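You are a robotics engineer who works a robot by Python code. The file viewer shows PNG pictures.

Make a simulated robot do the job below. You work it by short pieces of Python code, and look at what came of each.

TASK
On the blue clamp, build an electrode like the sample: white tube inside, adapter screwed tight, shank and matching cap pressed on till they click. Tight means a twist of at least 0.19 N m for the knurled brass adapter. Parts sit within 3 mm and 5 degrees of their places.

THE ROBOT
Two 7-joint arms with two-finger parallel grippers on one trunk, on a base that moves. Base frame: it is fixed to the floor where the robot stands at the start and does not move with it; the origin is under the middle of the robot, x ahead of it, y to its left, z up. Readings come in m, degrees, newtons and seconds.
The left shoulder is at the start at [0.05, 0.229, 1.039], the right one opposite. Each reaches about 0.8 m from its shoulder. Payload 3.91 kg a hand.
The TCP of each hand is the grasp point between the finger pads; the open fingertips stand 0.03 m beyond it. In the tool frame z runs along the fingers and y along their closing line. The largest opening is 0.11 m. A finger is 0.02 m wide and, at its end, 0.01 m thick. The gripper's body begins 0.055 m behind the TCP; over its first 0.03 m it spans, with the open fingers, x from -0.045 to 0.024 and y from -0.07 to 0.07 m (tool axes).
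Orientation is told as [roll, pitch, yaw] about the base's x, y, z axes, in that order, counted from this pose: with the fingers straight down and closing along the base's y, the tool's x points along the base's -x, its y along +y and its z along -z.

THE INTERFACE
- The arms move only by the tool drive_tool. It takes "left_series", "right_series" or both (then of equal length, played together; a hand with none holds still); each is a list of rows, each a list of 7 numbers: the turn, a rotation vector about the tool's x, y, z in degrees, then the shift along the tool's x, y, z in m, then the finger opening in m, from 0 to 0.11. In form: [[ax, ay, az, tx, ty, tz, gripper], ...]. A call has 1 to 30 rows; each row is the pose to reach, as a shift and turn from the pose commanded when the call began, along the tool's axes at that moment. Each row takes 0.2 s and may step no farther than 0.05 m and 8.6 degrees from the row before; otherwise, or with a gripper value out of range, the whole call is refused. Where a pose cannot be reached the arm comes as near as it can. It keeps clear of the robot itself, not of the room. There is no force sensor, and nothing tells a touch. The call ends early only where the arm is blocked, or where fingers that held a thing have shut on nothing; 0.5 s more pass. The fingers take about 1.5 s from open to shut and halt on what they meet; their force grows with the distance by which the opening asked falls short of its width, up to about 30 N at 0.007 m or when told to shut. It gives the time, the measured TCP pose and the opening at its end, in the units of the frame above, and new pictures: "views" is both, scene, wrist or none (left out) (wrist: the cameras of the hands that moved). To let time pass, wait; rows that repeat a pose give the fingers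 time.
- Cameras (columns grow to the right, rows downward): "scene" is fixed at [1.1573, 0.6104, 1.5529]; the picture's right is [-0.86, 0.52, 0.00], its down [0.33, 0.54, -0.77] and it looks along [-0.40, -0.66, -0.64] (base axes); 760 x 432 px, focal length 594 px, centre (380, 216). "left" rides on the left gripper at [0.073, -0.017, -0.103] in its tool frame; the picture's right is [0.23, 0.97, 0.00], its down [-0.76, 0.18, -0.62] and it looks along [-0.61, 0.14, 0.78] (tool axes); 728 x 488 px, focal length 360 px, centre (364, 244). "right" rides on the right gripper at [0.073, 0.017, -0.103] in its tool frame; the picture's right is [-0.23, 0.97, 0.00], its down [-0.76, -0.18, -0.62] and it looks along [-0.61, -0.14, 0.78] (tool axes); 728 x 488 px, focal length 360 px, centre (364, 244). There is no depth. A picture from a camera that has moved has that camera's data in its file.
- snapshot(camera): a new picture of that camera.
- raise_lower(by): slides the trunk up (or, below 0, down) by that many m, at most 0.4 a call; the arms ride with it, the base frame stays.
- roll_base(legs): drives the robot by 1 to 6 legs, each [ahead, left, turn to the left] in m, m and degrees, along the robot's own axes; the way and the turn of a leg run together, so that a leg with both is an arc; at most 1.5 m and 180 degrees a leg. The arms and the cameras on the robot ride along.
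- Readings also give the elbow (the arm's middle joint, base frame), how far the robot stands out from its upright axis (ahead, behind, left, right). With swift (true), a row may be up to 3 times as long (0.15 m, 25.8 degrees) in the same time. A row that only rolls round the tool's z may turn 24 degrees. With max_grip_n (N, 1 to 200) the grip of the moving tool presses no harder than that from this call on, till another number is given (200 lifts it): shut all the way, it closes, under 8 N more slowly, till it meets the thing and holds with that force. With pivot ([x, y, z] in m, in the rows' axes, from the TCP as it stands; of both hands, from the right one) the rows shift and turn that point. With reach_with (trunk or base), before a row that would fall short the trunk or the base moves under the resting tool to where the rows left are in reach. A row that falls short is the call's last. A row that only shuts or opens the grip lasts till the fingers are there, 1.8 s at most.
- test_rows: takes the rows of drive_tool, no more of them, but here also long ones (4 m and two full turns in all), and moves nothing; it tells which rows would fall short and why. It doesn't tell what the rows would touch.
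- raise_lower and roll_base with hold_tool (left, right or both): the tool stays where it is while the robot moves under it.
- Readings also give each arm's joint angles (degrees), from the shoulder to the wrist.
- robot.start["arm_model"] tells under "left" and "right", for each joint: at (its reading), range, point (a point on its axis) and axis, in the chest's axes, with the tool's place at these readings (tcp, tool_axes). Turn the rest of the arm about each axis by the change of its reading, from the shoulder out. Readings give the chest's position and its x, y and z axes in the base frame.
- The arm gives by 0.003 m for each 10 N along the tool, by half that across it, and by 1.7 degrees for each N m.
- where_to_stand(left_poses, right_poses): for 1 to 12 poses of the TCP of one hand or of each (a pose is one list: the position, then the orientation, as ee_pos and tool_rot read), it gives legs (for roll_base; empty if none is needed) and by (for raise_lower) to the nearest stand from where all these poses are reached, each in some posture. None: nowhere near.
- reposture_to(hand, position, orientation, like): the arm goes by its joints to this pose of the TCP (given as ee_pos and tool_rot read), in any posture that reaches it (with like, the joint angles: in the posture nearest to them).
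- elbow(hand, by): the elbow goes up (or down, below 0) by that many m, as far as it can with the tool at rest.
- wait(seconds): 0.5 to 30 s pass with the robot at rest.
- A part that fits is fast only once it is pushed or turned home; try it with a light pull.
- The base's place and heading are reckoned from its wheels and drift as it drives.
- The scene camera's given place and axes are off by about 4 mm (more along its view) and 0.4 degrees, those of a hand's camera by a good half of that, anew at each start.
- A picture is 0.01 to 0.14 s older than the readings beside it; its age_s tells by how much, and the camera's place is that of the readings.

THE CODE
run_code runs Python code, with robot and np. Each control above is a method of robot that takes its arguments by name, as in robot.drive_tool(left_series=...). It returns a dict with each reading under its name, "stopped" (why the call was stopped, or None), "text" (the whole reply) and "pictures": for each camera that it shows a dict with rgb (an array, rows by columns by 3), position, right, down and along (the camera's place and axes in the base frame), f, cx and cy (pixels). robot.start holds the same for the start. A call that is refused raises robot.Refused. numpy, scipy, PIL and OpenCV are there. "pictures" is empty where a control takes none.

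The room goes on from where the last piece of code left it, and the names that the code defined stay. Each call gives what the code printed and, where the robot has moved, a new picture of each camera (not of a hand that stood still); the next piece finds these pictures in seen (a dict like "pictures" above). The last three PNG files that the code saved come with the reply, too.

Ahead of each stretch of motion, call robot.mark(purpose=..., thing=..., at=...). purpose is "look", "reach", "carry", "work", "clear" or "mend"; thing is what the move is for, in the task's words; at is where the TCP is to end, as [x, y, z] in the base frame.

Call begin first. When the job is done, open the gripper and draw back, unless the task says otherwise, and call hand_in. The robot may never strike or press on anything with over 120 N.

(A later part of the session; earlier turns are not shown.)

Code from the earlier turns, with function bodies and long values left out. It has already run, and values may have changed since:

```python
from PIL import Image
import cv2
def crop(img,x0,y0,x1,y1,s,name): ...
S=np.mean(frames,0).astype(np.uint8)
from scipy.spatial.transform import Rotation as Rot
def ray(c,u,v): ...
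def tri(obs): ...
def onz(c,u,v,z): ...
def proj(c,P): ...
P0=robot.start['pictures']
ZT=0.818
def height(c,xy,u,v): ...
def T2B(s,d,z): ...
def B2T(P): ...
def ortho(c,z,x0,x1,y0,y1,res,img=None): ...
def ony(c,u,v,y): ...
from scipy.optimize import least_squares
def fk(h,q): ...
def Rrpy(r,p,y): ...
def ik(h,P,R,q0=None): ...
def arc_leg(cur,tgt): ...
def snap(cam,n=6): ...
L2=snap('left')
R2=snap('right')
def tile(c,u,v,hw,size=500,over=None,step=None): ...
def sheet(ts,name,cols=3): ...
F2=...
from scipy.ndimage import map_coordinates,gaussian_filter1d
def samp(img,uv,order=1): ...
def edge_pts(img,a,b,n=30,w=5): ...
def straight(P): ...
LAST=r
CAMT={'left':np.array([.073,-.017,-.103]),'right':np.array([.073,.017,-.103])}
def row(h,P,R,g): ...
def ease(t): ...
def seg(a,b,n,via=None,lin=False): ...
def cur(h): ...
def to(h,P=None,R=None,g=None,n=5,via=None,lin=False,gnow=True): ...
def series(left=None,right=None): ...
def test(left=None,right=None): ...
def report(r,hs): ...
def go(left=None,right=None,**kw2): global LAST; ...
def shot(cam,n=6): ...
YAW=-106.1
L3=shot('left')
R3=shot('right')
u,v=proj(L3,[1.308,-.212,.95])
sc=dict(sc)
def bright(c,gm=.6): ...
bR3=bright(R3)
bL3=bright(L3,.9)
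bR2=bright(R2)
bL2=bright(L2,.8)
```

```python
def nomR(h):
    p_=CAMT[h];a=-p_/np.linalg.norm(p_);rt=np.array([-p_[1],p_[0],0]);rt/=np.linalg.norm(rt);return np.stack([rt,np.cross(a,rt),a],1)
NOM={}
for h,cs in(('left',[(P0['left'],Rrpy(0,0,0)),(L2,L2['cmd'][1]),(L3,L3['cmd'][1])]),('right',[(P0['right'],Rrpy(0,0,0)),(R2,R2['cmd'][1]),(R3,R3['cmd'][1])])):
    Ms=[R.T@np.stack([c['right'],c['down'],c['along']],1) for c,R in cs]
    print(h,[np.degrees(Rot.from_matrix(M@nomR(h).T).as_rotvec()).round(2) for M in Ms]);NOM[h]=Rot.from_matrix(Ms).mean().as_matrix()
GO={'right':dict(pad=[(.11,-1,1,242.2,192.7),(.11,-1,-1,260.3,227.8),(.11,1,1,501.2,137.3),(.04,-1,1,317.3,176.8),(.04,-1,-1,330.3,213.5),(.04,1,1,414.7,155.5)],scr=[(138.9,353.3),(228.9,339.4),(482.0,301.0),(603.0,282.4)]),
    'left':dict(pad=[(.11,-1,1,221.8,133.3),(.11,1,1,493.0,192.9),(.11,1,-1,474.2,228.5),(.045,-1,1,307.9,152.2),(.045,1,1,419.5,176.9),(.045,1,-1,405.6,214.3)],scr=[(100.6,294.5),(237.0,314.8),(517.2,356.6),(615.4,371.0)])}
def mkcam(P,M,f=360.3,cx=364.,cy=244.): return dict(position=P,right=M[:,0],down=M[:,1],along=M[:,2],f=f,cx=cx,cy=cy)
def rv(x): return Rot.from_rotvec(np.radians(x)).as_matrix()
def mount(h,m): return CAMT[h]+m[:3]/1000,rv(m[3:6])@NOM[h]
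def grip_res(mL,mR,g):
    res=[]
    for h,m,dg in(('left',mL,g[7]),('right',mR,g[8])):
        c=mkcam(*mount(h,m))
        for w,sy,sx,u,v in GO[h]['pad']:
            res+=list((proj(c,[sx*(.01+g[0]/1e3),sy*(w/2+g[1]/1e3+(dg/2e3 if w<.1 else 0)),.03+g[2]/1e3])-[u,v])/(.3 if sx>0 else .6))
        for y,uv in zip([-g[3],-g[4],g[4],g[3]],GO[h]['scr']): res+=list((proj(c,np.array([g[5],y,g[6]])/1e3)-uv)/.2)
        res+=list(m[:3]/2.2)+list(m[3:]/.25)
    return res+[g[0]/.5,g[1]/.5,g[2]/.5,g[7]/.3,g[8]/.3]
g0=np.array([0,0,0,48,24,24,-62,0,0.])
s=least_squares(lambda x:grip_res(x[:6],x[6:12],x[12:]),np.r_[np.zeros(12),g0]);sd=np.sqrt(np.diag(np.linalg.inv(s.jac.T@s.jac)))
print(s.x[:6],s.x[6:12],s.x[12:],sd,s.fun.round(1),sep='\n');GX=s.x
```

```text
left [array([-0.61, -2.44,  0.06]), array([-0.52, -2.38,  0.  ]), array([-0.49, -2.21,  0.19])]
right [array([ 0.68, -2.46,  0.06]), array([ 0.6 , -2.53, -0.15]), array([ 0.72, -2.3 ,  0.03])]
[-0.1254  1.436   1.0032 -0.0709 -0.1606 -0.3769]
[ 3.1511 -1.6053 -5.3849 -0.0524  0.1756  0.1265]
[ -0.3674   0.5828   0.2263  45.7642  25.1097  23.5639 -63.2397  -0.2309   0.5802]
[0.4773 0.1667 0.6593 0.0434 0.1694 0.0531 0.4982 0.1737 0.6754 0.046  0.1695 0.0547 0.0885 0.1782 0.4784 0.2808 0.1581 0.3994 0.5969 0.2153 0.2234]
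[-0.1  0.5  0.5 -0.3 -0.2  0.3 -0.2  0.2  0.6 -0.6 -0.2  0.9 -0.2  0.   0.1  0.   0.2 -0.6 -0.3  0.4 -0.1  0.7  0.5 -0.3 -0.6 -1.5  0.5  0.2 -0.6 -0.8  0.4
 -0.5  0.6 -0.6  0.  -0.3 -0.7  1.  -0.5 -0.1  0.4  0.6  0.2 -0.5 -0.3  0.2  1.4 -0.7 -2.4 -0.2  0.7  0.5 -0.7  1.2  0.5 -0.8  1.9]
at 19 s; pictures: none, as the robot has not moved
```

```python
MNT={'left':GX[:6].copy(),'right':GX[6:12].copy()}
def readpose(c):
    h=c['h'];rd=c['rd'];M=np.stack([c['right'],c['down'],c['along']],1)
    Ra=Rot.from_matrix([Rrpy(*rd[h+'_tool_rot']),M@NOM[h].T]).mean().as_matrix()
    return (np.array(rd[h+'_ee_pos'])+c['position']-Ra@CAMT[h])/2,Ra
def handcam(h,P,R,m=None):
    p_,M=mount(h,MNT[h] if m is None else m);return mkcam(P+R@p_,R@M)
V=dict(L2=L2,R2=R2,L3=L3,R3=R3)
OBS=[]
def ob(name,sig=.3,**kw):
    for k,uv in kw.items(): OBS.append((name,k,uv[0],uv[1],sig))
for k,(a,b) in F2.items(): ob(k,.3 if k!='tubeb' else .5,R2=a,L2=b)
ob('tube',R3=(364.8,155.9),S=(313.8,256.5));ob('tubeb',.4,R3=(365.3,116.3),S=(316.5,284.2));ob('shank',R3=(252.0,170.1),S=(354.5,253.0));ob('hold',S=(167.2,334.3))
ob('adapter',.4,R3=(129.4,52.4),R2=(264.4,160.5),S=(403.4,296.0));ob('cone',.5,L3=(34.2,103.6),S=(312.9,196.2))
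ob('b1',S=(216.8,388.5));ob('b2',S=(147.2,403.2));ob('b3',S=(215.1,352.7))
ob('rk1',.5,R3=(200.7,108.2),R2=(290.9,181.4),S=(382.9,282.4));ob('rk2',.5,R3=(414,64.4),R2=(391.1,164.2),S=(297,299.3));ob('rk3',.5,R3=(422,142.9),R2=(395.7,196.2),S=(292.9,277.3));ob('rk4',.5,R3=(231.9,176.7),R2=(301.7,211.9),S=(375.6,262.9))
ob('T_rk1',.5,R3=(215,95),R2=(293.8,171.8),S=(382.8,295.6));ob('T_rk2',.5,R3=(409.7,54.8),R2=(389.2,155.2),S=(299.3,311.6))
ob('sb',.4,L3=(460,70.7),L2=(373.7,237.2),S=(59,304.6))
TEX=[]
SM=np.stack([sc['right'],sc['down'],sc['along']],1)
def scenecam(x):
    Rz=rv([0,0,x[5]]);c0=np.array([1.,0,0]);return mkcam(c0+Rz@(sc['position']-c0)+x[:3]/1e3,Rz@rv([x[3],x[4],0])@SM,593.5,380.,216.)
def BA(verbose=True):
    global CAM,PT,ZT,OFF,POSE
    vs=list(V);names=sorted({o[0] for o in OBS});nv=len(vs);RP={k:readpose(V[k]) for k in vs}
    def unpack(x):
        cams={'S':scenecam(x[21:27])};poses={}
        for i,k in enumerate(vs):
            d=x[40+6*i:46+6*i];h=V[k]['h'];poses[k]=(V[k]['cmd'][0]+d[:3]/1e3,rv(d[3:])@V[k]['cmd'][1]);cams[k]=handcam(h,*poses[k],x[:6] if h=='left' else x[6:12])
        return cams,poses,dict(zip(names,x[40+6*nv:].reshape(-1,3)/1e3))
    x0=np.r_[GX,np.zeros(18),818,np.zeros(6*nv),np.zeros(3*len(names))];cams=unpack(x0)[0]
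    x0[40+6*nv:]=np.concatenate([tri([(cams[o[1]],o[2],o[3]) for o in OBS if o[0]==n])[0]*1e3 for n in names])
    def f(x):
        cams,poses,pt=unpack(x);res=[(proj(cams[k],pt[n])-[u,v])/sg for n,k,u,v,sg in OBS]
        for a,b,ua,ub,sg in TEX:
            c=cams[a];d=c['along']+np.outer((ua[:,0]-c['cx'])/c['f'],c['right'])+np.outer((ua[:,1]-c['cy'])/c['f'],c['down'])
            P=c['position']+d*((x[39]/1e3-c['position'][2])/d[:,2])[:,None];res.append(((proj(cams[b],P)-ub)/sg).ravel())
        res+=[grip_res(x[:6],x[6:12],x[12:21]),x[21:27]/[20,20,7,.4,.4,1.5],x[27:39]/([1,1,1,.1,.1,.15]*2)]
        res.append([(pt[n][2]*1e3-x[39])/.3 for n in names if n.startswith('T_')])
        for grp in(['rk1','rk2','rk3','rk4','tubeb'],['b1','b2','b3','sb']):
            z=np.array([pt[n][2] for n in grp])*1e3;res.append((z-z.mean())/.2)
        for i,k in enumerate(vs):
            d=x[40+6*i:46+6*i];o=x[27:33] if V[k]['h']=='left' else x[33:39]
            res+=[(d-o)/np.array([.4,.4,.4,.08,.08,.08])/V[k].get('loose',1),(poses[k][0]-RP[k][0])*1e3/.6,np.degrees(Rot.from_matrix(poses[k][1]@RP[k][1].T).as_rotvec())/.07]
        return np.concatenate(res)
    s=least_squares(f,x0,loss='soft_l1',f_scale=1.5);x=s.x;sd=np.sqrt(np.diag(np.linalg.pinv(s.jac.T@s.jac)))
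    CAM,POSE,PT=unpack(x);ZT=x[39]/1e3;MNT['left']=x[:6];MNT['right']=x[6:12];OFF={'left':x[27:33],'right':x[33:39]}
    for k in CAM: CAM[k]['rgb']=S if k=='S' else V[k]['rgb']
    if verbose:
        print('mounts',x[:6].round(2),x[6:12].round(2),sd[6:12].round(2),'scene',x[21:27].round(2),'off',x[27:39].round(2),'ZT',ZT,sd[39])
        for i,k in enumerate(vs): print(k,x[40+6*i:46+6*i].round(2))
        for i,n in enumerate(names): print(n,PT[n],sd[40+6*nv+3*i:43+6*nv+3*i].round(1),{o[1]:(proj(CAM[o[1]],PT[n])-o[2:4]).round(1).tolist() for o in OBS if o[0]==n})
BA()
def green(c):
    g=c['rgb'].astype(float);m=(g[...,1]>g[...,0]*1.15+3)&(g[...,1]>g[...,2]*1.0)&(g[...,2]>g[...,0])
    if g.shape[0]==488:
        m[250:]=False
    return cv2.erode(m.astype(np.uint8),np.ones((7,7),np.uint8))
def texmatch(a,b,res=.001,hw=28,stride=.04):
    xs=np.arange(.55,1.5,res);ys=np.arange(-.45,.35,res);X,Y=np.meshgrid(xs,ys);P=np.stack([X,Y,np.full_like(X,ZT)],-1);I=[];M=[]
    for k in(a,b):
        c=CAM[k];uv=(proj(c,P)-.5).astype(np.float32);uv[((P-c['position'])@c['along'])<.02]=-10
        g=np.log(cv2.remap(c['rgb'][...,1].astype(np.float32),uv[...,0],uv[...,1],cv2.INTER_LINEAR)+5);m=cv2.remap(green(c),uv[...,0],uv[...,1],cv2.INTER_NEAREST).astype(np.float32)
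        B=lambda s_:cv2.GaussianBlur(g*m,(0,0),s_)/(cv2.GaussianBlur(m,(0,0),s_)+1e-6)
        I.append((B(1.2)-B(6))*m);M.append(m)
    ua=[];ub=[];ds=[];st=int(stride/res);w=6
    for i in range(hw+w,len(ys)-hw-w,st):
        for j in range(hw+w,len(xs)-hw-w,st):
            if min(m[i-hw-2:i+hw+3,j-hw-2:j+hw+3].min() for m in M)<1: continue
            cc=cv2.matchTemplate(I[1][i-hw-w:i+hw+w+1,j-hw-w:j+hw+w+1],I[0][i-hw:i+hw+1,j-hw:j+hw+1],cv2.TM_CCOEFF_NORMED);p_,q_=np.unravel_index(cc.argmax(),cc.shape)
            if cc.max()<.85 or min(p_,q_)==0 or max(p_,q_)==2*w: continue
            z=cc[p_-1:p_+2,q_-1:q_+2].astype(float);gr=np.array([z[1,2]-z[1,0],z[2,1]-z[0,1]])/2;hxy=(z[2,2]+z[0,0]-z[0,2]-z[2,0])/4
            d=np.array([q_-w,p_-w])-np.linalg.solve([[z[1,2]+z[1,0]-2*z[1,1],hxy],[hxy,z[2,1]+z[0,1]-2*z[1,1]]],gr)
            ua.append(proj(CAM[a],P[i,j]));ub.append(proj(CAM[b],P[i,j]+[d[0]*res,d[1]*res,0]));ds.append(d)
    if ds: print(a,b,len(ds),np.mean(ds,0).round(2),np.std(ds,0).round(2));return [(a,b,np.array(ua),np.array(ub),.4)]
    return []
PAIRS=[('R2','L2'),('R3','R2'),('R3','L2'),('L3','L2'),('L3','R2'),('R3','L3'),('R2','S'),('L2','S'),('R3','S'),('L3','S')]
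TEX=sum([texmatch(*p_) for p_ in PAIRS],[]);BA(False);TEX=sum([texmatch(*p_) for p_ in PAIRS],[]);BA()
```

```text
mounts [-0.43  1.42  0.45 -0.07  0.01 -0.37] [ 2.84 -1.58 -5.94 -0.05  0.33  0.13] [0.45 0.16 0.8  0.04 0.11 0.05] scene [-3.85 -2.06 -5.63 -0.4  -0.02 -1.61] off [-0.7  -0.06 -0.65  0.06 -0.04 -0.04  0.04 -0.43  0.18  0.02  0.02  0.02] ZT 0.8188434934398731 1.7295761990437095
L2 [-0.39 -0.14 -0.21  0.04 -0.04 -0.02]
R2 [-0.13 -0.4   0.2  -0.02  0.01  0.06]
L3 [-1.18  0.02 -1.33  0.14 -0.07 -0.08]
R3 [ 0.23 -0.53  0.19  0.08  0.04 -0.01]
T_rk1 [0.7982 0.0287 0.8188] [1.  0.8 1.7] {'R3': [-0.2, 0.0], 'R2': [0.5, 0.1], 'S': [0.1, 0.2]}
T_rk2 [ 0.9317 -0.0162  0.8188] [0.6 0.8 1.7] {'R3': [-0.2, -0.0], 'R2': [0.2, 0.1], 'S': [-0.3, 0.0]}
adapter [0.7878 0.0731 0.8523] [0.9 0.7 1.5] {'R3': [0.1, -0.1], 'R2': [-0.1, 0.0], 'S': [0.1, -0.2]}
b1 [1.0979 0.0621 0.8338] [0.5 0.7 1.6] {'R2': [0.0, -0.0], 'L2': [0.2, -0.0], 'S': [0.2, -0.1]}
b2 [1.1873 0.0323 0.8337] [0.5 0.8 1.6] {'R2': [0.0, -0.0], 'L2': [-0.1, -0.1], 'S': [-0.1, -0.1]}
b3 [1.0777 0.0012 0.8338] [0.5 0.8 1.6] {'R2': [-0.2, -0.1], 'L2': [0.3, 0.1], 'S': [0.1, -0.1]}
cone [ 0.7829 -0.2457  0.848 ] [1.8 1.6 2.1] {'L3': [0.1, -0.2], 'S': [0.1, -0.6]}
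hold [1.1329 0.0169 0.9275] [0.5 0.7 1.5] {'R2': [0.0, 0.0], 'L2': [-0.1, 0.0], 'S': [-0.1, 0.1]}
rk1 [0.7983 0.0284 0.8481] [0.9 0.7 1.5] {'R3': [-0.2, 0.1], 'R2': [0.3, 0.2], 'S': [-0.1, 1.0]}
rk2 [ 0.9318 -0.0162  0.848 ] [0.6 0.8 1.5] {'R3': [0.3, -0.0], 'R2': [-0.5, 0.2], 'S': [0.2, 0.0]}
rk3 [ 0.9158 -0.0645  0.848 ] [0.6 0.9 1.5] {'R3': [-0.0, -0.0], 'R2': [-0.0, 0.1], 'S': [-0.1, 0.1]}
rk4 [ 0.7819 -0.0197  0.848 ] [1.  0.8 1.5] {'R3': [-0.0, 0.1], 'R2': [-0.1, -0.4], 'S': [-0.2, -0.3]}
sb [ 1.2553 -0.2278  0.8338] [0.8 1.3 1.6] {'L3': [-0.1, -0.1], 'L2': [0.2, 0.3], 'S': [-0.1, 0.1]}
shank [ 0.8284 -0.0082  0.9025] [0.9 0.7 1.6] {'R2': [-0.2, 0.1], 'L2': [-0.1, 0.0], 'R3': [0.1, -0.0], 'S': [-0.0, 0.0]}
tube [ 0.8899 -0.0293  0.9092] [0.6 0.8 1.5] {'R2': [0.1, -0.0], 'L2': [-0.1, -0.1], 'R3': [0.0, 0.1], 'S': [0.0, 0.2]}
tubeb [ 0.8903 -0.0291  0.8481] [0.6 0.8 1.5] {'R2': [0.3, 0.0], 'L2': [0.1, -0.4], 'R3': [-0.1, 0.1], 'S': [-0.0, -0.0]}
R2 L2 12 [ 0.62 -0.29] [0.18 0.22]
R3 R2 4 [-0.13  0.55] [0.07 0.18]
R3 L2 4 [-0.24  0.68] [0.14 0.31]
L3 L2 5 [0.7  1.79] [0.41 0.27]
R3 L3 1 [-0.79 -0.7 ] [0. 0.]
R2 S 36 [0.61 1.06] [0.35 0.6 ]
L2 S 24 [-0.18  0.28] [0.34 0.52]
R3 S 13 [-0.05  0.62] [0.26 0.2 ]
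L3 S 35 [0.65 1.77] [0.49 0.43]
R2 L2 12 [ 0.04 -0.09] [0.19 0.14]
R3 R2 4 [0.13 0.01] [0.06 0.1 ]
R3 L2 4 [-0.21  0.16] [0.14 0.24]
L3 L2 5 [-0.08  0.22] [0.15 0.13]
R3 L3 1 [0.04 0.19] [0. 0.]
R2 S 36 [0.04 0.06] [0.17 0.21]
L2 S 24 [ 0.02 -0.05] [0.19 0.13]
R3 S 13 [-0.01 -0.15] [0.15 0.22]
L3 S 32 [0.08 0.13] [0.15 0.18]
mounts [-0.32  1.41 -0.1  -0.06  0.07 -0.35] [ 2.97 -1.55 -6.49 -0.05  0.37  0.12] [0.43 0.14 0.79 0.04 0.09 0.04] scene [-4.13 -5.36 -4.08 -0.25 -0.01 -1.54] off [-0.88  0.03 -0.64  0.06 -0.04 -0.04  0.14 -0.52  0.37  0.02  0.02  0.03] ZT 0.8200744590518436 1.1552336301629693
L2 [-0.59 -0.21  0.09  0.01 -0.    0.01]
R2 [-0.04 -0.49  0.58 -0.06 -0.    0.04]
L3 [-1.38  0.28 -2.13  0.2  -0.11 -0.12]
R3 [ 0.34 -0.62  0.23  0.11  0.06  0.02]
T_rk1 [0.7987 0.0289 0.8201] [0.7 0.7 1.2] {'R3': [-0.1, 0.1], 'R2': [0.5, 0.2], 'S': [0.2, 0.6]}
T_rk2 [ 0.9319 -0.0158  0.8201] [0.5 0.7 1.2] {'R3': [-0.1, 0.0], 'R2': [0.0, 0.1], 'S': [-0.2, 0.3]}
adapter [0.7886 0.0731 0.8542] [0.8 0.6 1.3] {'R3': [-0.0, -0.1], 'R2': [0.1, 0.3], 'S': [0.1, 0.1]}
b1 [1.0979 0.0626 0.8362] [0.5 0.6 1.2] {'R2': [-0.0, -0.1], 'L2': [0.1, 0.0], 'S': [0.1, -0.0]}
b2 [1.187  0.033  0.8362] [0.5 0.7 1.2] {'R2': [-0.0, -0.1], 'L2': [-0.2, 0.0], 'S': [-0.2, -0.1]}
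b3 [1.0777 0.0019 0.8362] [0.5 0.7 1.2] {'R2': [-0.2, -0.2], 'L2': [0.2, 0.1], 'S': [0.0, -0.1]}
cone [ 0.785  -0.2432  0.8493] [1.6 1.3 1.7] {'L3': [-0.0, 0.0], 'S': [-0.0, 0.1]}
hold [1.1328 0.0175 0.9296] [0.4 0.7 1.3] {'R2': [0.0, 0.0], 'L2': [-0.3, 0.1], 'S': [-0.2, 0.3]}
rk1 [0.7992 0.0288 0.8501] [0.8 0.7 1.3] {'R3': [-0.3, 0.1], 'R2': [0.4, 0.4], 'S': [-0.2, 1.2]}
rk2 [ 0.9321 -0.0155  0.8501] [0.5 0.7 1.3] {'R3': [0.4, -0.1], 'R2': [-0.7, 0.3], 'S': [0.4, 0.1]}
rk3 [ 0.9162 -0.0636  0.8501] [0.6 0.8 1.3] {'R3': [0.1, -0.0], 'R2': [-0.2, 0.1], 'S': [0.1, 0.1]}
rk4 [ 0.783  -0.0191  0.8501] [0.8 0.7 1.3] {'R3': [-0.1, 0.1], 'R2': [0.0, -0.3], 'S': [-0.2, -0.1]}
sb [ 1.2548 -0.2253  0.8362] [0.7 1.  1.2] {'L3': [-0.1, 0.0], 'L2': [0.0, 0.0], 'S': [-0.1, 0.1]}
shank [ 0.8294 -0.0075  0.9048] [0.7 0.6 1.3] {'R2': [-0.0, 0.2], 'L2': [0.0, 0.1], 'R3': [-0.0, -0.0], 'S': [-0.0, 0.1]}
tube [ 0.8905 -0.0286  0.9113] [0.5 0.7 1.3] {'R2': [0.0, 0.1], 'L2': [-0.2, -0.1], 'R3': [0.1, 0.1], 'S': [0.2, 0.3]}
tubeb [ 0.8907 -0.0285  0.8501] [0.6 0.7 1.3] {'R2': [0.2, 0.1], 'L2': [0.0, -0.4], 'R3': [0.0, 0.1], 'S': [0.1, 0.1]}
at 19 s; pictures: none, as the robot has not moved
```

```python
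def circ(C,r,a0=0,a1=360,n=60,R=None):
    a=np.radians(np.linspace(a0,a1,n));d=np.stack([np.cos(a),np.sin(a),0*a],1)*r
    return np.array(C)+(d if R is None else d@R.T)
def azim(c,C): d=c['position']-np.array(C);return np.degrees(np.arctan2(d[1],d[0]))
def circ_edges(c,C,r,a0,a1,w=1.8,n=48):
    az=azim(c,C);uv=proj(c,circ(C,r,az+a0,az+a1,n));t=proj(c,circ(C,r,az+a0+.5,az+a1+.5,n))-uv;t/=np.linalg.norm(t,axis=1)[:,None];nn=t[:,::-1]*[1,-1]
    ss=np.arange(-w-2,w+2.01,.1);pr=samp(c['rgb'],uv[:,None]+ss[None,:,None]*nn[:,None]);gr=np.linalg.norm(gaussian_filter1d(pr,6,axis=1,order=1),axis=2)[:,20:-20]
    k=gr.argmax(1);ok=(k>0)&(k<gr.shape[1]-1);return (uv+ss[20:-20][k][:,None]*nn)[ok]
def back(c,E,z):
    d=c['along']+np.outer((E[:,0]-c['cx'])/c['f'],c['right'])+np.outer((E[:,1]-c['cy'])/c['f'],c['down']);return c['position']+d*((z-c['position'][2])/d[:,2])[:,None]
def fitc(c,C,r,free='xyr',a0=-180,a1=180,w=1.8,name=''):
    x=np.r_[C,r].astype(float);ix=['xyzr'.index(k) for k in free]
    for it in range(4):
        E=circ_edges(c,x[:3],x[3],a0,a1,w if it<2 else min(w,1.3))
        def f(y):
            z=x.copy();z[ix]=y/1e3;return (np.linalg.norm(back(c,E,z[2])[:,:2]-z[:2],axis=1)-z[3])*1e3
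        s=least_squares(f,x[ix]*1e3,loss='soft_l1',f_scale=.15);x[ix]=s.x/1e3
    if name: print(name,(x*1e3).round(2),'n',len(E),'rms',np.sqrt(np.mean(s.fun**2)).round(2))
    return x
def ov(c,cs,col='cyan'): return [(proj(c,circ(x[:3],x[3])),col) for x in cs]
H=PT['hold'].copy();c=CAM['R2']
hs=[fitc(c,H,.0105,name='stub top',a0=-100,a1=100),fitc(c,H-[0,0,.001],.004,'zr',name='bore'),fitc(c,H-[0,0,.012],.015,'zr',name='shoulder',a0=-110,a1=110)]
t1=tile(c,560,77,20,600,ov(c,hs))
c=CAM['R3'];A=PT['adapter'];Sh=PT['shank']
ad=[fitc(c,A,.0115,name='ad top'),fitc(c,A-[0,0,.001],.0068,'zr',name='ad bore'),fitc(c,[*A[:2],ZT],.0175,'r',name='ad bottom',a0=-80,a1=80),fitc(c,[*A[:2],ZT+.02],.0175,'z',name='knurl',a0=-80,a1=80)]
t2=tile(c,144,46,45,600,ov(c,ad))
sh=[fitc(c,Sh,.005,name='sh top'),fitc(c,Sh-[0,0,.0095],.007,'zr',name='sh ring',a0=-100,a1=100),fitc(c,Sh-[0,0,.01],.0095,'zr',name='sh shoulder',a0=-130,a1=130),fitc(c,[*Sh[:2],.85],.0095,'xy',name='sh bottom',a0=-85,a1=85)]
t3=tile(c,263,149,35,600,ov(c,sh))
tu=[fitc(c,PT['tube'],.002,name='tube in'),fitc(c,PT['tube'],.0035,'r',name='tube out',a0=95,a1=265),fitc(c,PT['tubeb'],.006,'r',name='rack hole',a0=-100,a1=100)]
t4=tile(c,365,135,32,600,ov(c,tu))
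c=CAM['L3'];SA=PT['sb']+(H-PT['b3']);print(SA,height(c,SA,583,197.4));SA=height(c,SA,583,197.4)
sa=[fitc(c,[*SA[:2],z],rr,fr,name=n,a0=-70,a1=70,w=w) for n,z,rr,fr,w in[('s ad bottom',.917,.0175,'z',3),('s knurl',.937,.0175,'z',3),('s sh bottom',.951,.0095,'z',3),('s sh top',.995,.0095,'z',1.5),('s cap bottom',.995,.008,'z',1.5)]]
t5=tile(c,556,140,65,600,ov(c,sa))
sheet([t1,t2,t3,t4,t5],'a.png')
```

```text
stub top [1132.36   17.52  929.63    9.83] n 48 rms 0.13
bore [1132.82   17.47  927.49    4.29] n 48 rms 0.28
shoulder [1132.82   17.47  919.58   16.4 ] n 42 rms 0.4
ad top [788.06  72.8  854.19   9.73] n 34 rms 0.16
ad bore [788.59  73.13 853.43   8.09] n 47 rms 0.33
ad bottom [788.59  73.13 820.07  17.65] n 40 rms 0.28
knurl [788.59  73.13 838.96  17.5 ] n 32 rms 0.3
sh top [829.29  -7.62 904.83   5.08] n 43 rms 0.15
sh ring [829.44  -7.51 893.93   7.38] n 31 rms 0.39
sh shoulder [829.44  -7.51 893.89  10.42] n 46 rms 0.18
sh bottom [829.96  -7.34 850.     9.5 ] n 48 rms 0.33
tube in [890.48 -28.63 911.27   2.25] n 48 rms 0.06
tube out [890.52 -28.58 911.27   3.59] n 48 rms 0.16
rack hole [890.73 -28.46 850.13   5.57] n 48 rms 0.19
[ 1.31   -0.2097  0.9296] [ 1.3098 -0.2098  1.0291]
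s ad bottom [1309.82 -209.83  919.39   17.5 ] n 45 rms 0.41
s knurl [1309.82 -209.83  938.46   17.5 ] n 43 rms 0.43
s sh bottom [1309.82 -209.83  952.78    9.5 ] n 48 rms 0.26
s sh top [1309.82 -209.83  995.9     9.5 ] n 47 rms 0.28
s cap bottom [1309.82 -209.83  994.31    8.  ] n 41 rms 0.39
at 19 s; pictures: a.png
```

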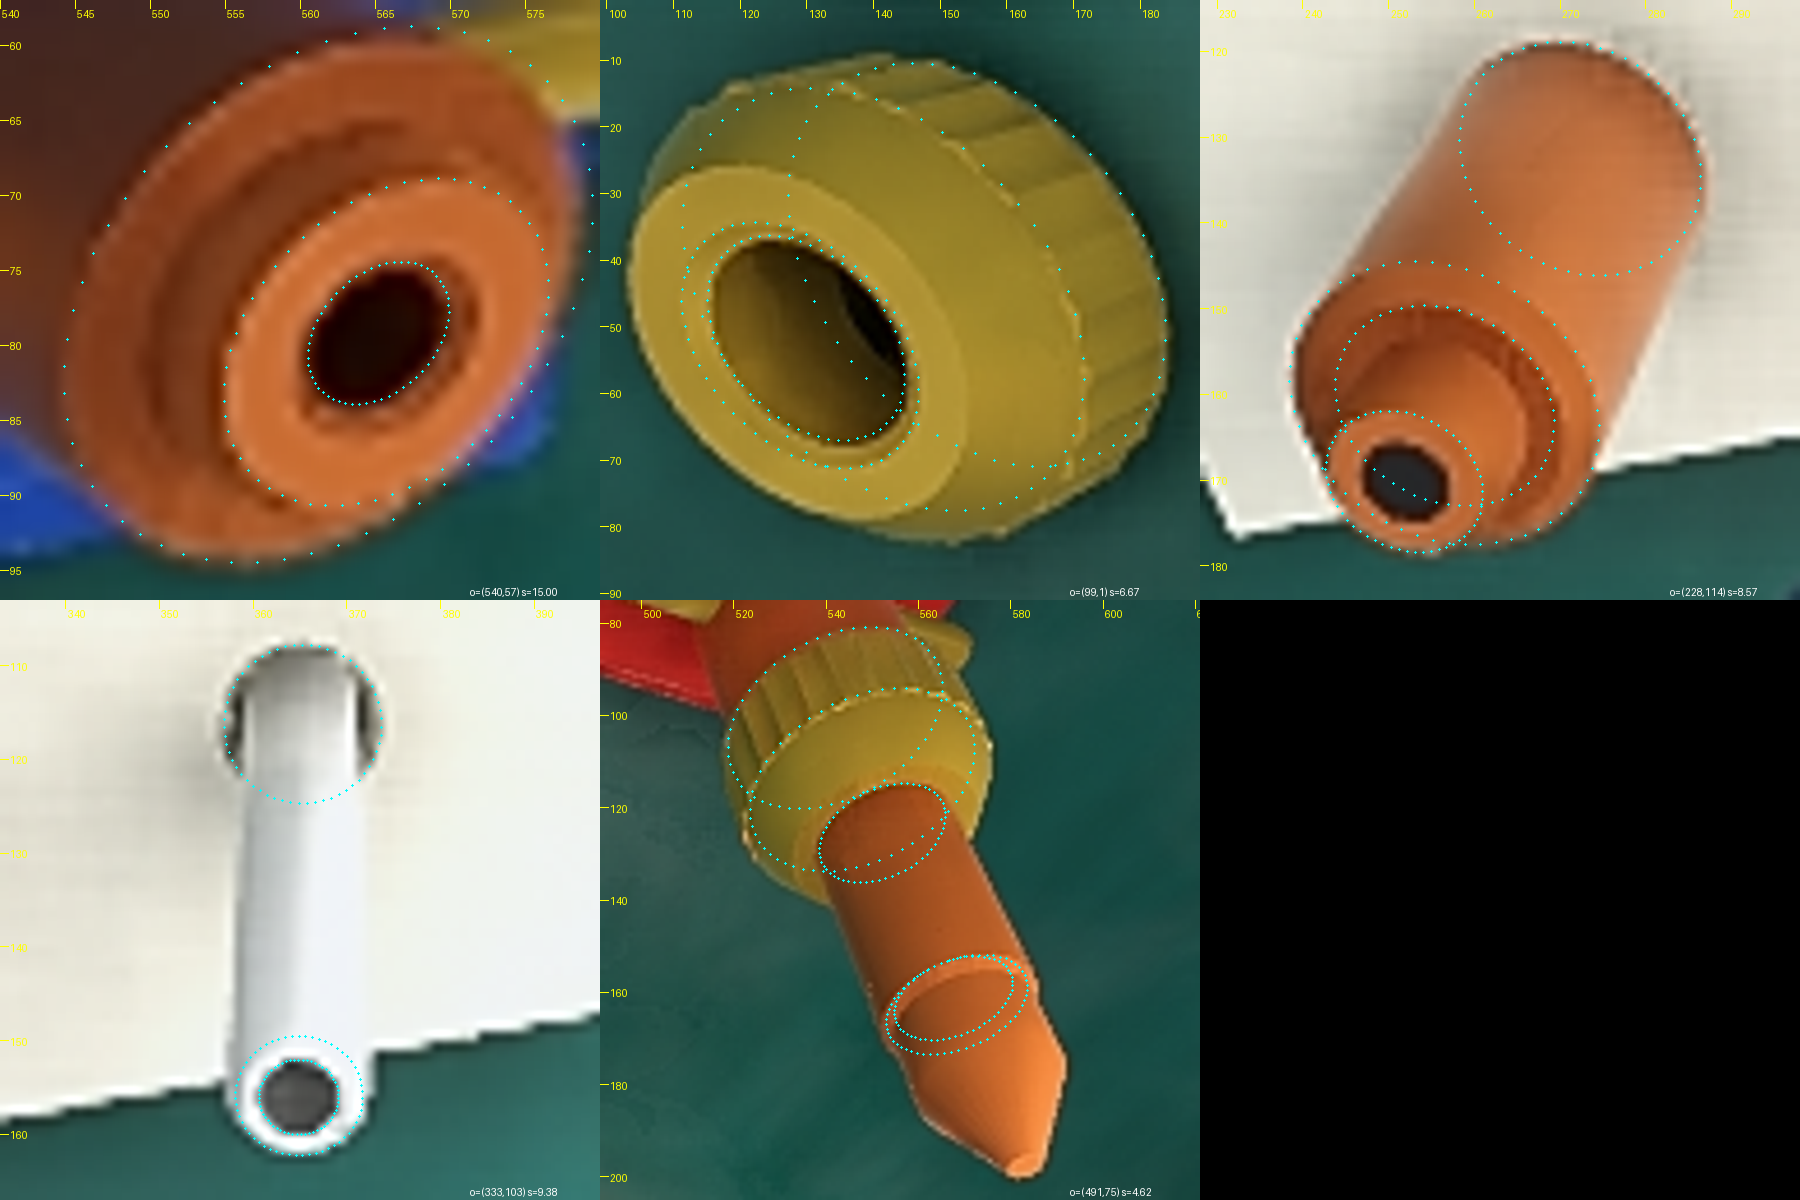

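```python
ht=B2T(H);PL=T2B(ht[0]+.205*np.sin(np.radians(68)),ht[1]-.205*np.cos(np.radians(68)),1.09);RL=Rrpy(0,-35,YAW-1-76)
lw=to('left',PL,RL,None,17);rw=to('right',[.8902,-.0280,.919],None,.022,9)
test(left=lw,right=rw)
print(proj(handcam('left',PL,RL),[H,H+[0,0,.1]]))
ch=np.array(LAST['chest position']);CA=np.array(LAST['chest axes'])
q,e=ik('left',CA@(PL-ch),CA@RL,LAST['left_joint angles']);print(q.round(),e,[B2T(ch+CA.T@j) for j in fk('left',q)[2][3:6]])
```

```text
left_series max step 0.0216 7.3
right_series max step 0.0106 0.0
every row is in reach
[[372.2464 148.7444]
 [359.0354 240.5647]]
[101.  78. -87. 126. 116. -68. -30.] 0.003967853087891558 [array([ 1.0639, -0.1079,  1.195 ]), array([ 1.0068, -0.0303,  1.2135]), array([0.8569, 0.1043, 1.2456])]
at 19 s; pictures: scene
```

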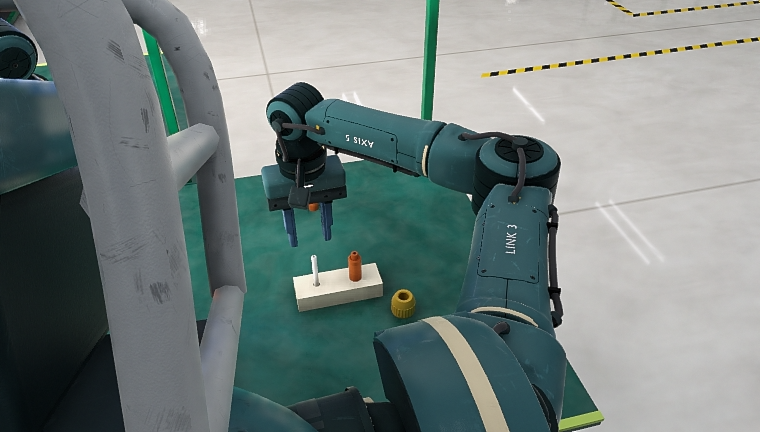

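```python
PL[2]=1.08
robot.mark(purpose='reach',thing='white tube',at=[0.890,-0.028,0.919])
r=go(left=to('left',PL,RL,None,15,via=[T2B(.68,.2,1.12)]),right=to('right',[.8902,-.0280,.919],None,.022,15))
L4=shot('left');R4=shot('right')
def camof(c,w=.5):
    h=c['h'];Pr,Rr=readpose(c);Pc=c['cmd'][0]+OFF[h][:3]/1e3;Rc=rv(OFF[h][3:])@c['cmd'][1]
    P=Pr*w+Pc*(1-w);R=Rot.from_matrix([Rr,Rc]).mean(weights=[w+1e-9,1-w+1e-9]).as_matrix();k=handcam(h,P,R);k['rgb']=c['rgb'];k['P']=P;k['R']=R;return k
c=camof(R4);x=fitc(c,PT['tube'],.00225,name='tube in',w=2.5);print('in tool',c['R'].T@(x[:3]-c['P'])*1e3)
cl=camof(L4)
sheet([tile(c,*proj(c,PT['tube']),40,600,ov(c,[np.r_[PT['tube'],.0036]])),tile(cl,*proj(cl,H),30,600,ov(cl,[np.r_[H,.01]]))],'a.png',2)
```

```text
left cmd [1.3371 0.035  1.08  ] err mm [-0.6  0.3 -1.1] rot [-0.1, -34.9, 177.0] roterr [ 0.08 -0.1   0.04] w 0.0447 q [94.2, 77.9, -82.7, 126.7, 114.3, -67.8, -29.6]
right cmd [ 0.8902 -0.028   0.919 ] err mm [-0.3 -1.2  0.4] rot [-0.1, 0.1, -106.1] roterr [0.12 0.07 0.  ] w 0.0217 q [84.2, 33.9, -93.4, 75.5, -93.0, 82.5, -138.0]
t 22.9 stopped None chest [1.2377, 0.4448, 1.1794] {"left joints allow a turn about the tool's z of": [140.0, -200.0], "right joints allow a turn about the tool's z of": [310.0, -30.0]}
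tube in [890.16 -28.39 911.27   2.26] n 45 rms 0.07
in tool [0.1874 0.4013 7.9689]
at 23 s; pictures: scene, right, left, a.png
```

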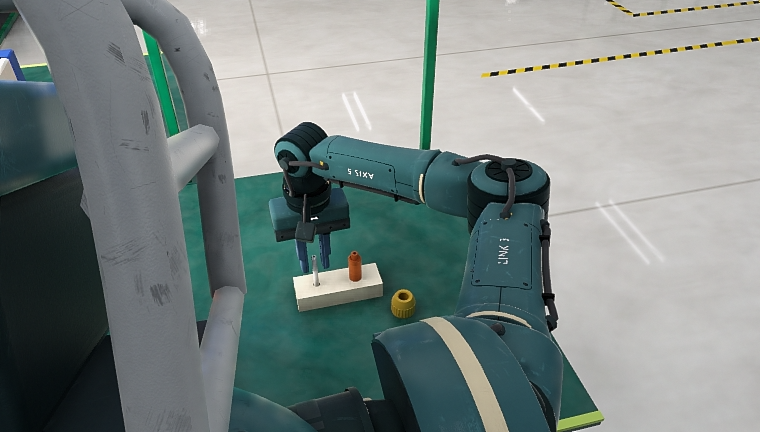

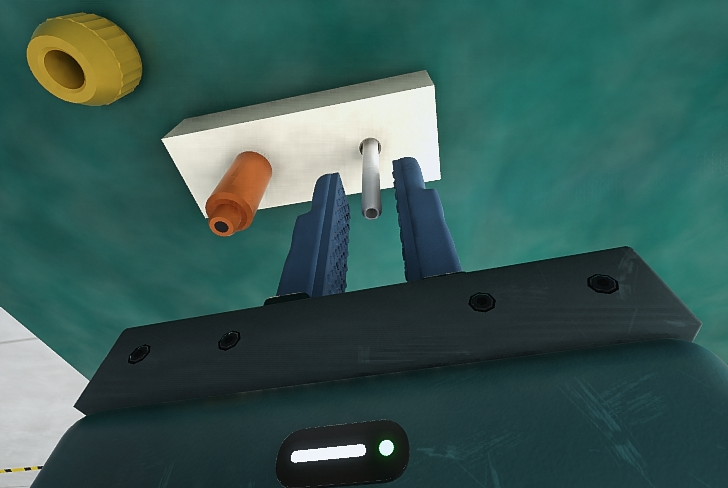

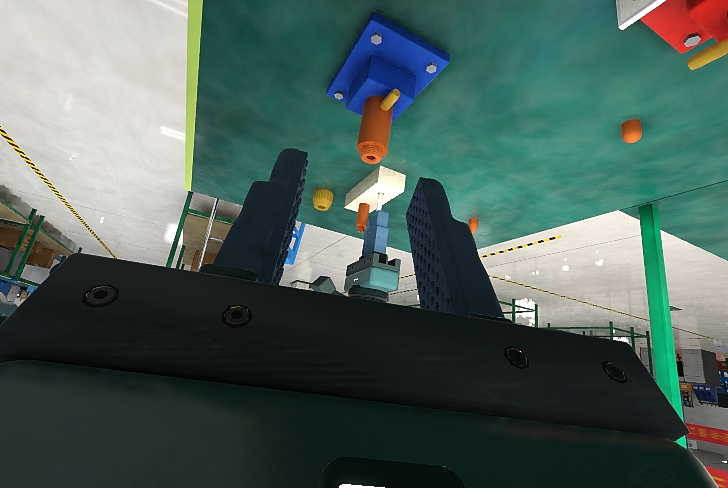

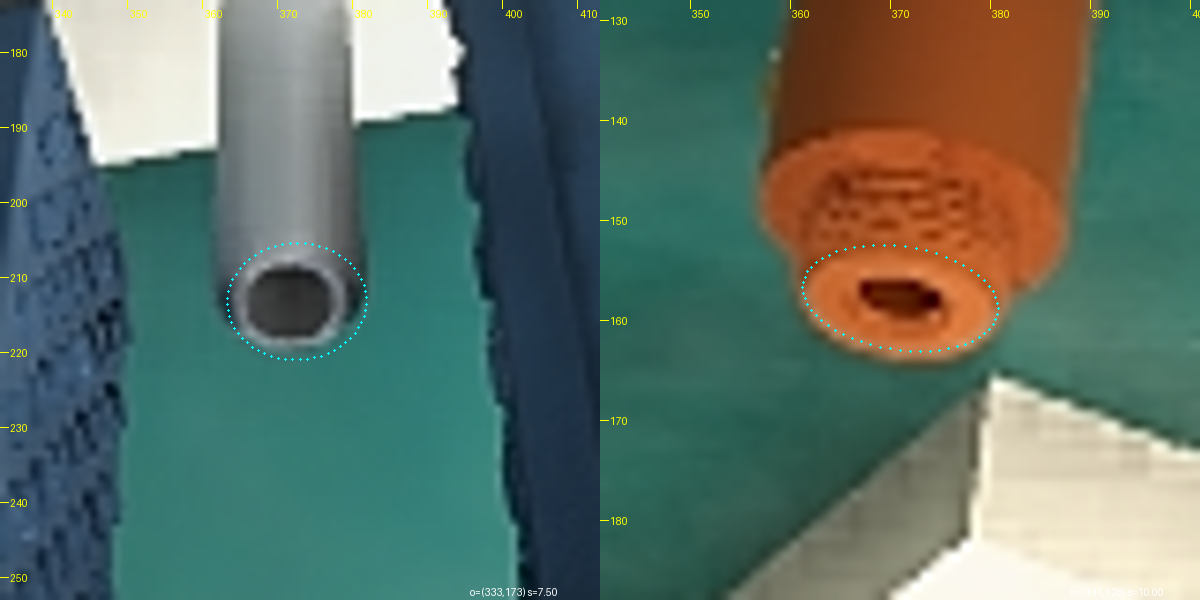

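```python
def path(h,pts_,n,R=None,g=None,rad=.05,rspan=(0,1),gat=0):
    a=cur(h);W=[a[0]]+[np.array(p_,float) for p_ in pts_];D=[W[0]];rads=np.broadcast_to(rad,max(len(W)-2,1))
    for i in range(1,len(W)-1):
        u=W[i-1]-W[i];v=W[i+1]-W[i];lu,lv=np.linalg.norm(u),np.linalg.norm(v)
        A_=W[i]+u/lu*min(rads[i-1],lu*(1 if i==1 else .5));B_=W[i]+v/lv*min(rads[i-1],lv*(1 if i==len(W)-2 else .5))
        D+=[(1-t)**2*A_+2*t*(1-t)*W[i]+t*t*B_ for t in np.linspace(0,1,20)]
    D=np.array(D+[W[-1]]);s=np.r_[0,np.cumsum(np.linalg.norm(np.diff(D,axis=0),axis=1))];s/=s[-1]
    rv_=np.zeros(3) if R is None else Rot.from_matrix(a[1].T@R).as_rotvec();out=[]
    for i in range(1,n+1):
        t=ease(i/n);tr=ease(np.clip((i/n-rspan[0])/(rspan[1]-rspan[0]),0,1))
        out.append((np.array([np.interp(t,s,D[:,k]) for k in range(3)]),a[1]@Rot.from_rotvec(rv_*tr).as_matrix(),a[2] if g is None or i/n<gat else g))
    return out
r=go(right=to('right',g=0,n=1),max_grip_n=12)
if 0.003<r['right_width']<0.009:
    Pa=np.array([H[0]-.0002,H[1]+.0004,1.037]);P_=cur('right')[0]
    robot.mark(purpose='carry',thing='white tube',at=[1.133,0.018,0.98])
    r=go(right=path('right',[[P_[0],P_[1],1.04],[Pa[0],Pa[1],1.06],Pa],16,rad=[.08,.022]))
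    L5=shot('left');R5=shot('right');c=camof(R5)
    sheet([tile(c,*proj(c,H),35,700,ov(c,[np.r_[H,.01]])),tile(L5,371,170,35,700),tile(c,372,175,60,700),tile(L5,365,215,60,700)],'a.png',2)
```

```text
right cmd [ 0.8902 -0.028   0.919 ] err mm [ 0.  -0.4  0.3] rot [-0.1, 0.1, -106.1] roterr [0.12 0.07 0.  ] w 0.0068 q [84.2, 33.9, -93.4, 75.5, -93.0, 82.6, -138.0]
t 24.1 stopped None chest [1.2377, 0.4449, 1.1794] {"right joints allow a turn about the tool's z of": [310.0, -30.0]}
right cmd [1.1326 0.0179 1.037 ] err mm [ 1.9 -0.1  1. ] rot [-0.2, 0.1, -106.2] roterr [ 0.15  0.16 -0.1 ] w 0.0064 q [96.4, 11.0, -89.2, 88.6, -83.7, 92.4, -102.3]
t 27.6 stopped None chest [1.236, 0.445, 1.1791] {"right joints allow a turn about the tool's z of": [280.0, -70.0]}
at 28 s; pictures: scene, right, a.png
```

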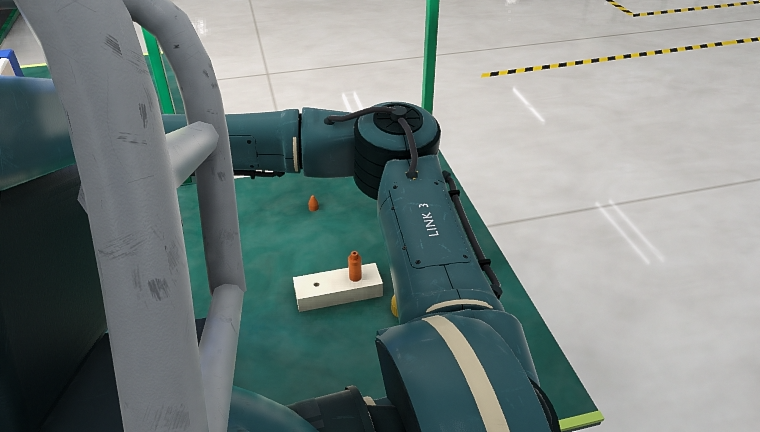

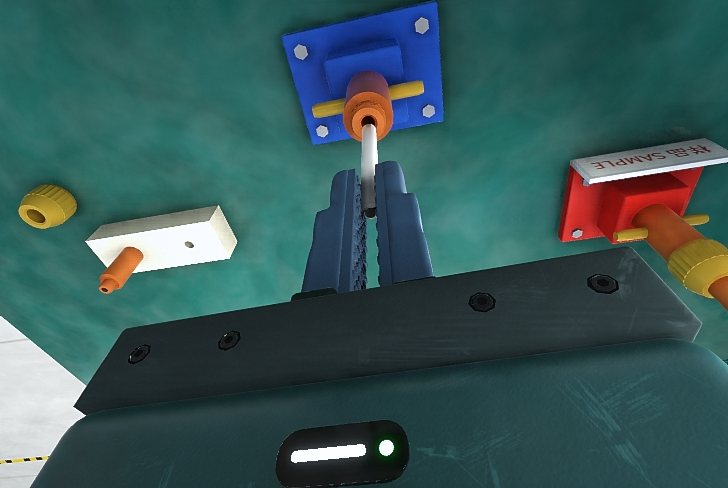

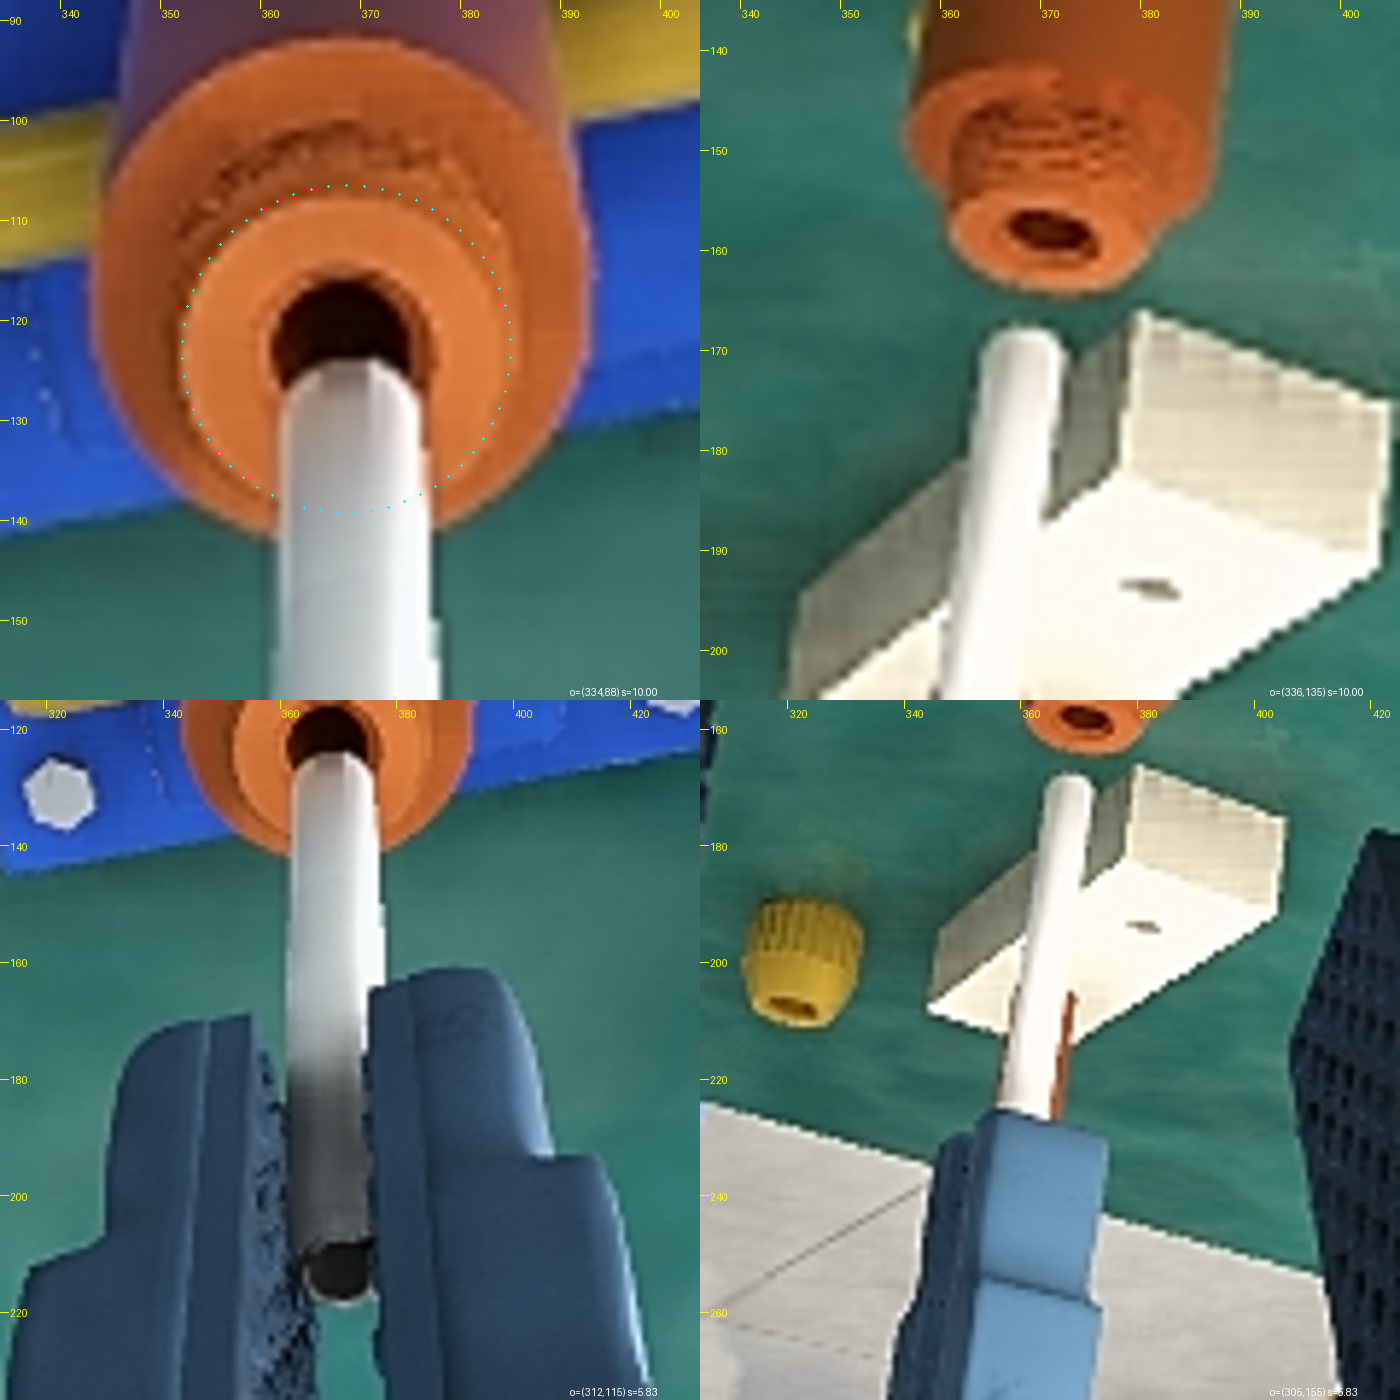

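```python
def bolt(c,P,ch=0):
    u,v=proj(c,P);rad=np.linalg.norm(proj(c,circ(P,.0075))-[u,v],axis=1).max()+1
    for it in range(3):
        yy,xx=np.mgrid[int(v-rad-1):int(v+rad+2),int(u-rad-1):int(u+rad+2)];m=np.hypot(xx+.5-u,yy+.5-v)<rad
        g=c['rgb'][yy,xx,ch].astype(float);lo,hi=np.percentile(g[m],[25,88]);w=np.clip((g-lo)/(hi-lo)*2-.6,0,1)*m
        u,v=(w*(xx+.5)).sum()/w.sum(),(w*(yy+.5)).sum()/w.sum()
    return float(u),float(v)
def ccen(c,C,r,a0=-180,a1=180,w=2.2,name=''): return tuple(proj(c,fitc(c,C,r,'xyr',a0,a1,w,name)[:3]))
V.update(R4=R4,R5=R5,L5=L5);c4,c5,l5=camof(R4),camof(R5),camof(L5)
PT['b4']=PT['b2']+PT['b3']-PT['b1']
for b in['b1','b2','b3','b4']: ob(b,R5=bolt(c5,PT[b]))
for b in['b1','b2','b4']: ob(b,.5,L5=bolt(l5,PT[b]))
ob('b4',L2=bolt(CAM['L2'],PT['b4']));ob('sb',.5,R5=bolt(c5,PT['sb'],2))
ob('hold',R5=ccen(c5,H,.01,-135,135,name='R5'),L5=ccen(l5,H,.01,name='L5'))
ob('tube',R4=ccen(c4,PT['tube'],.00225));ob('shank',R4=ccen(c4,PT['shank'],.003,name='R4s'),R5=ccen(c5,PT['shank'],.003,name='R5s'))
ob('adapter',.4,R4=ccen(c4,PT['adapter'],.013,w=3,name='R4a'),R5=ccen(c5,PT['adapter'],.013,name='R5a'),L5=(320.9,207.8));ob('tubeb',.5,L5=(381.1,193.8),R5=ccen(c5,PT['tubeb'],.0052,name='R5t'))
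TEX+=sum([texmatch(*p_) for p_ in[('R4','R3'),('R4','R2'),('R5','R2'),('R5','L2'),('R5','L5'),('L5','L2'),('L5','R2'),('R5','R3'),('R5','S')]],[])
BA();H=PT['hold'].copy()
hh=tri([(CAM[o[1]],o[2],o[3]) for o in OBS if o[0]=='hold' and o[1] in('R5','L5')]);tb=tri([(CAM['R5'],368.9,129.3),(CAM['L5'],368.2,169.6)]);print(hh,tb,(tb[0]-hh[0])*1e3,POSE['R5'][1].T@(tb[0]-POSE['R5'][0])*1e3)
```

```text
R5 [1132.4    17.14  929.63    9.89] n 44 rms 0.19
L5 [1130.5    17.38  929.63    9.98] n 41 rms 0.33
R4s [829.56  -7.25 904.83   2.88] n 48 rms 0.06
R5s [831.54  -7.48 904.83   2.69] n 48 rms 0.1
R4a [788.18  72.81 854.19  13.93] n 48 rms 0.08
R5a [787.36  72.79 854.19  11.89] n 34 rms 0.56
R5t [892.58 -28.15 850.13   4.42] n 48 rms 0.22
Traceback (most recent call last):
  File "code23", line 18, in <module>
    TEX+=sum([texmatch(*p_) for p_ in[('R4','R3'),('R4','R2'),('R5','R2'),('R5','L2'),('R5','L5'),('L5','L2'),('L5','R2'),('R5','R3'),('R5','S')]],[])
              ~~~~~~~~^^^^^
  File "code18", line 63, in texmatch
    c=CAM[k];uv=(proj(c,P)-.5).astype(np.float32);uv[((P-c['position'])@c['along'])<.02]=-10
      ~~~^^^
KeyError: 'R4'
at 28 s; pictures: none, as the robot has not moved
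```

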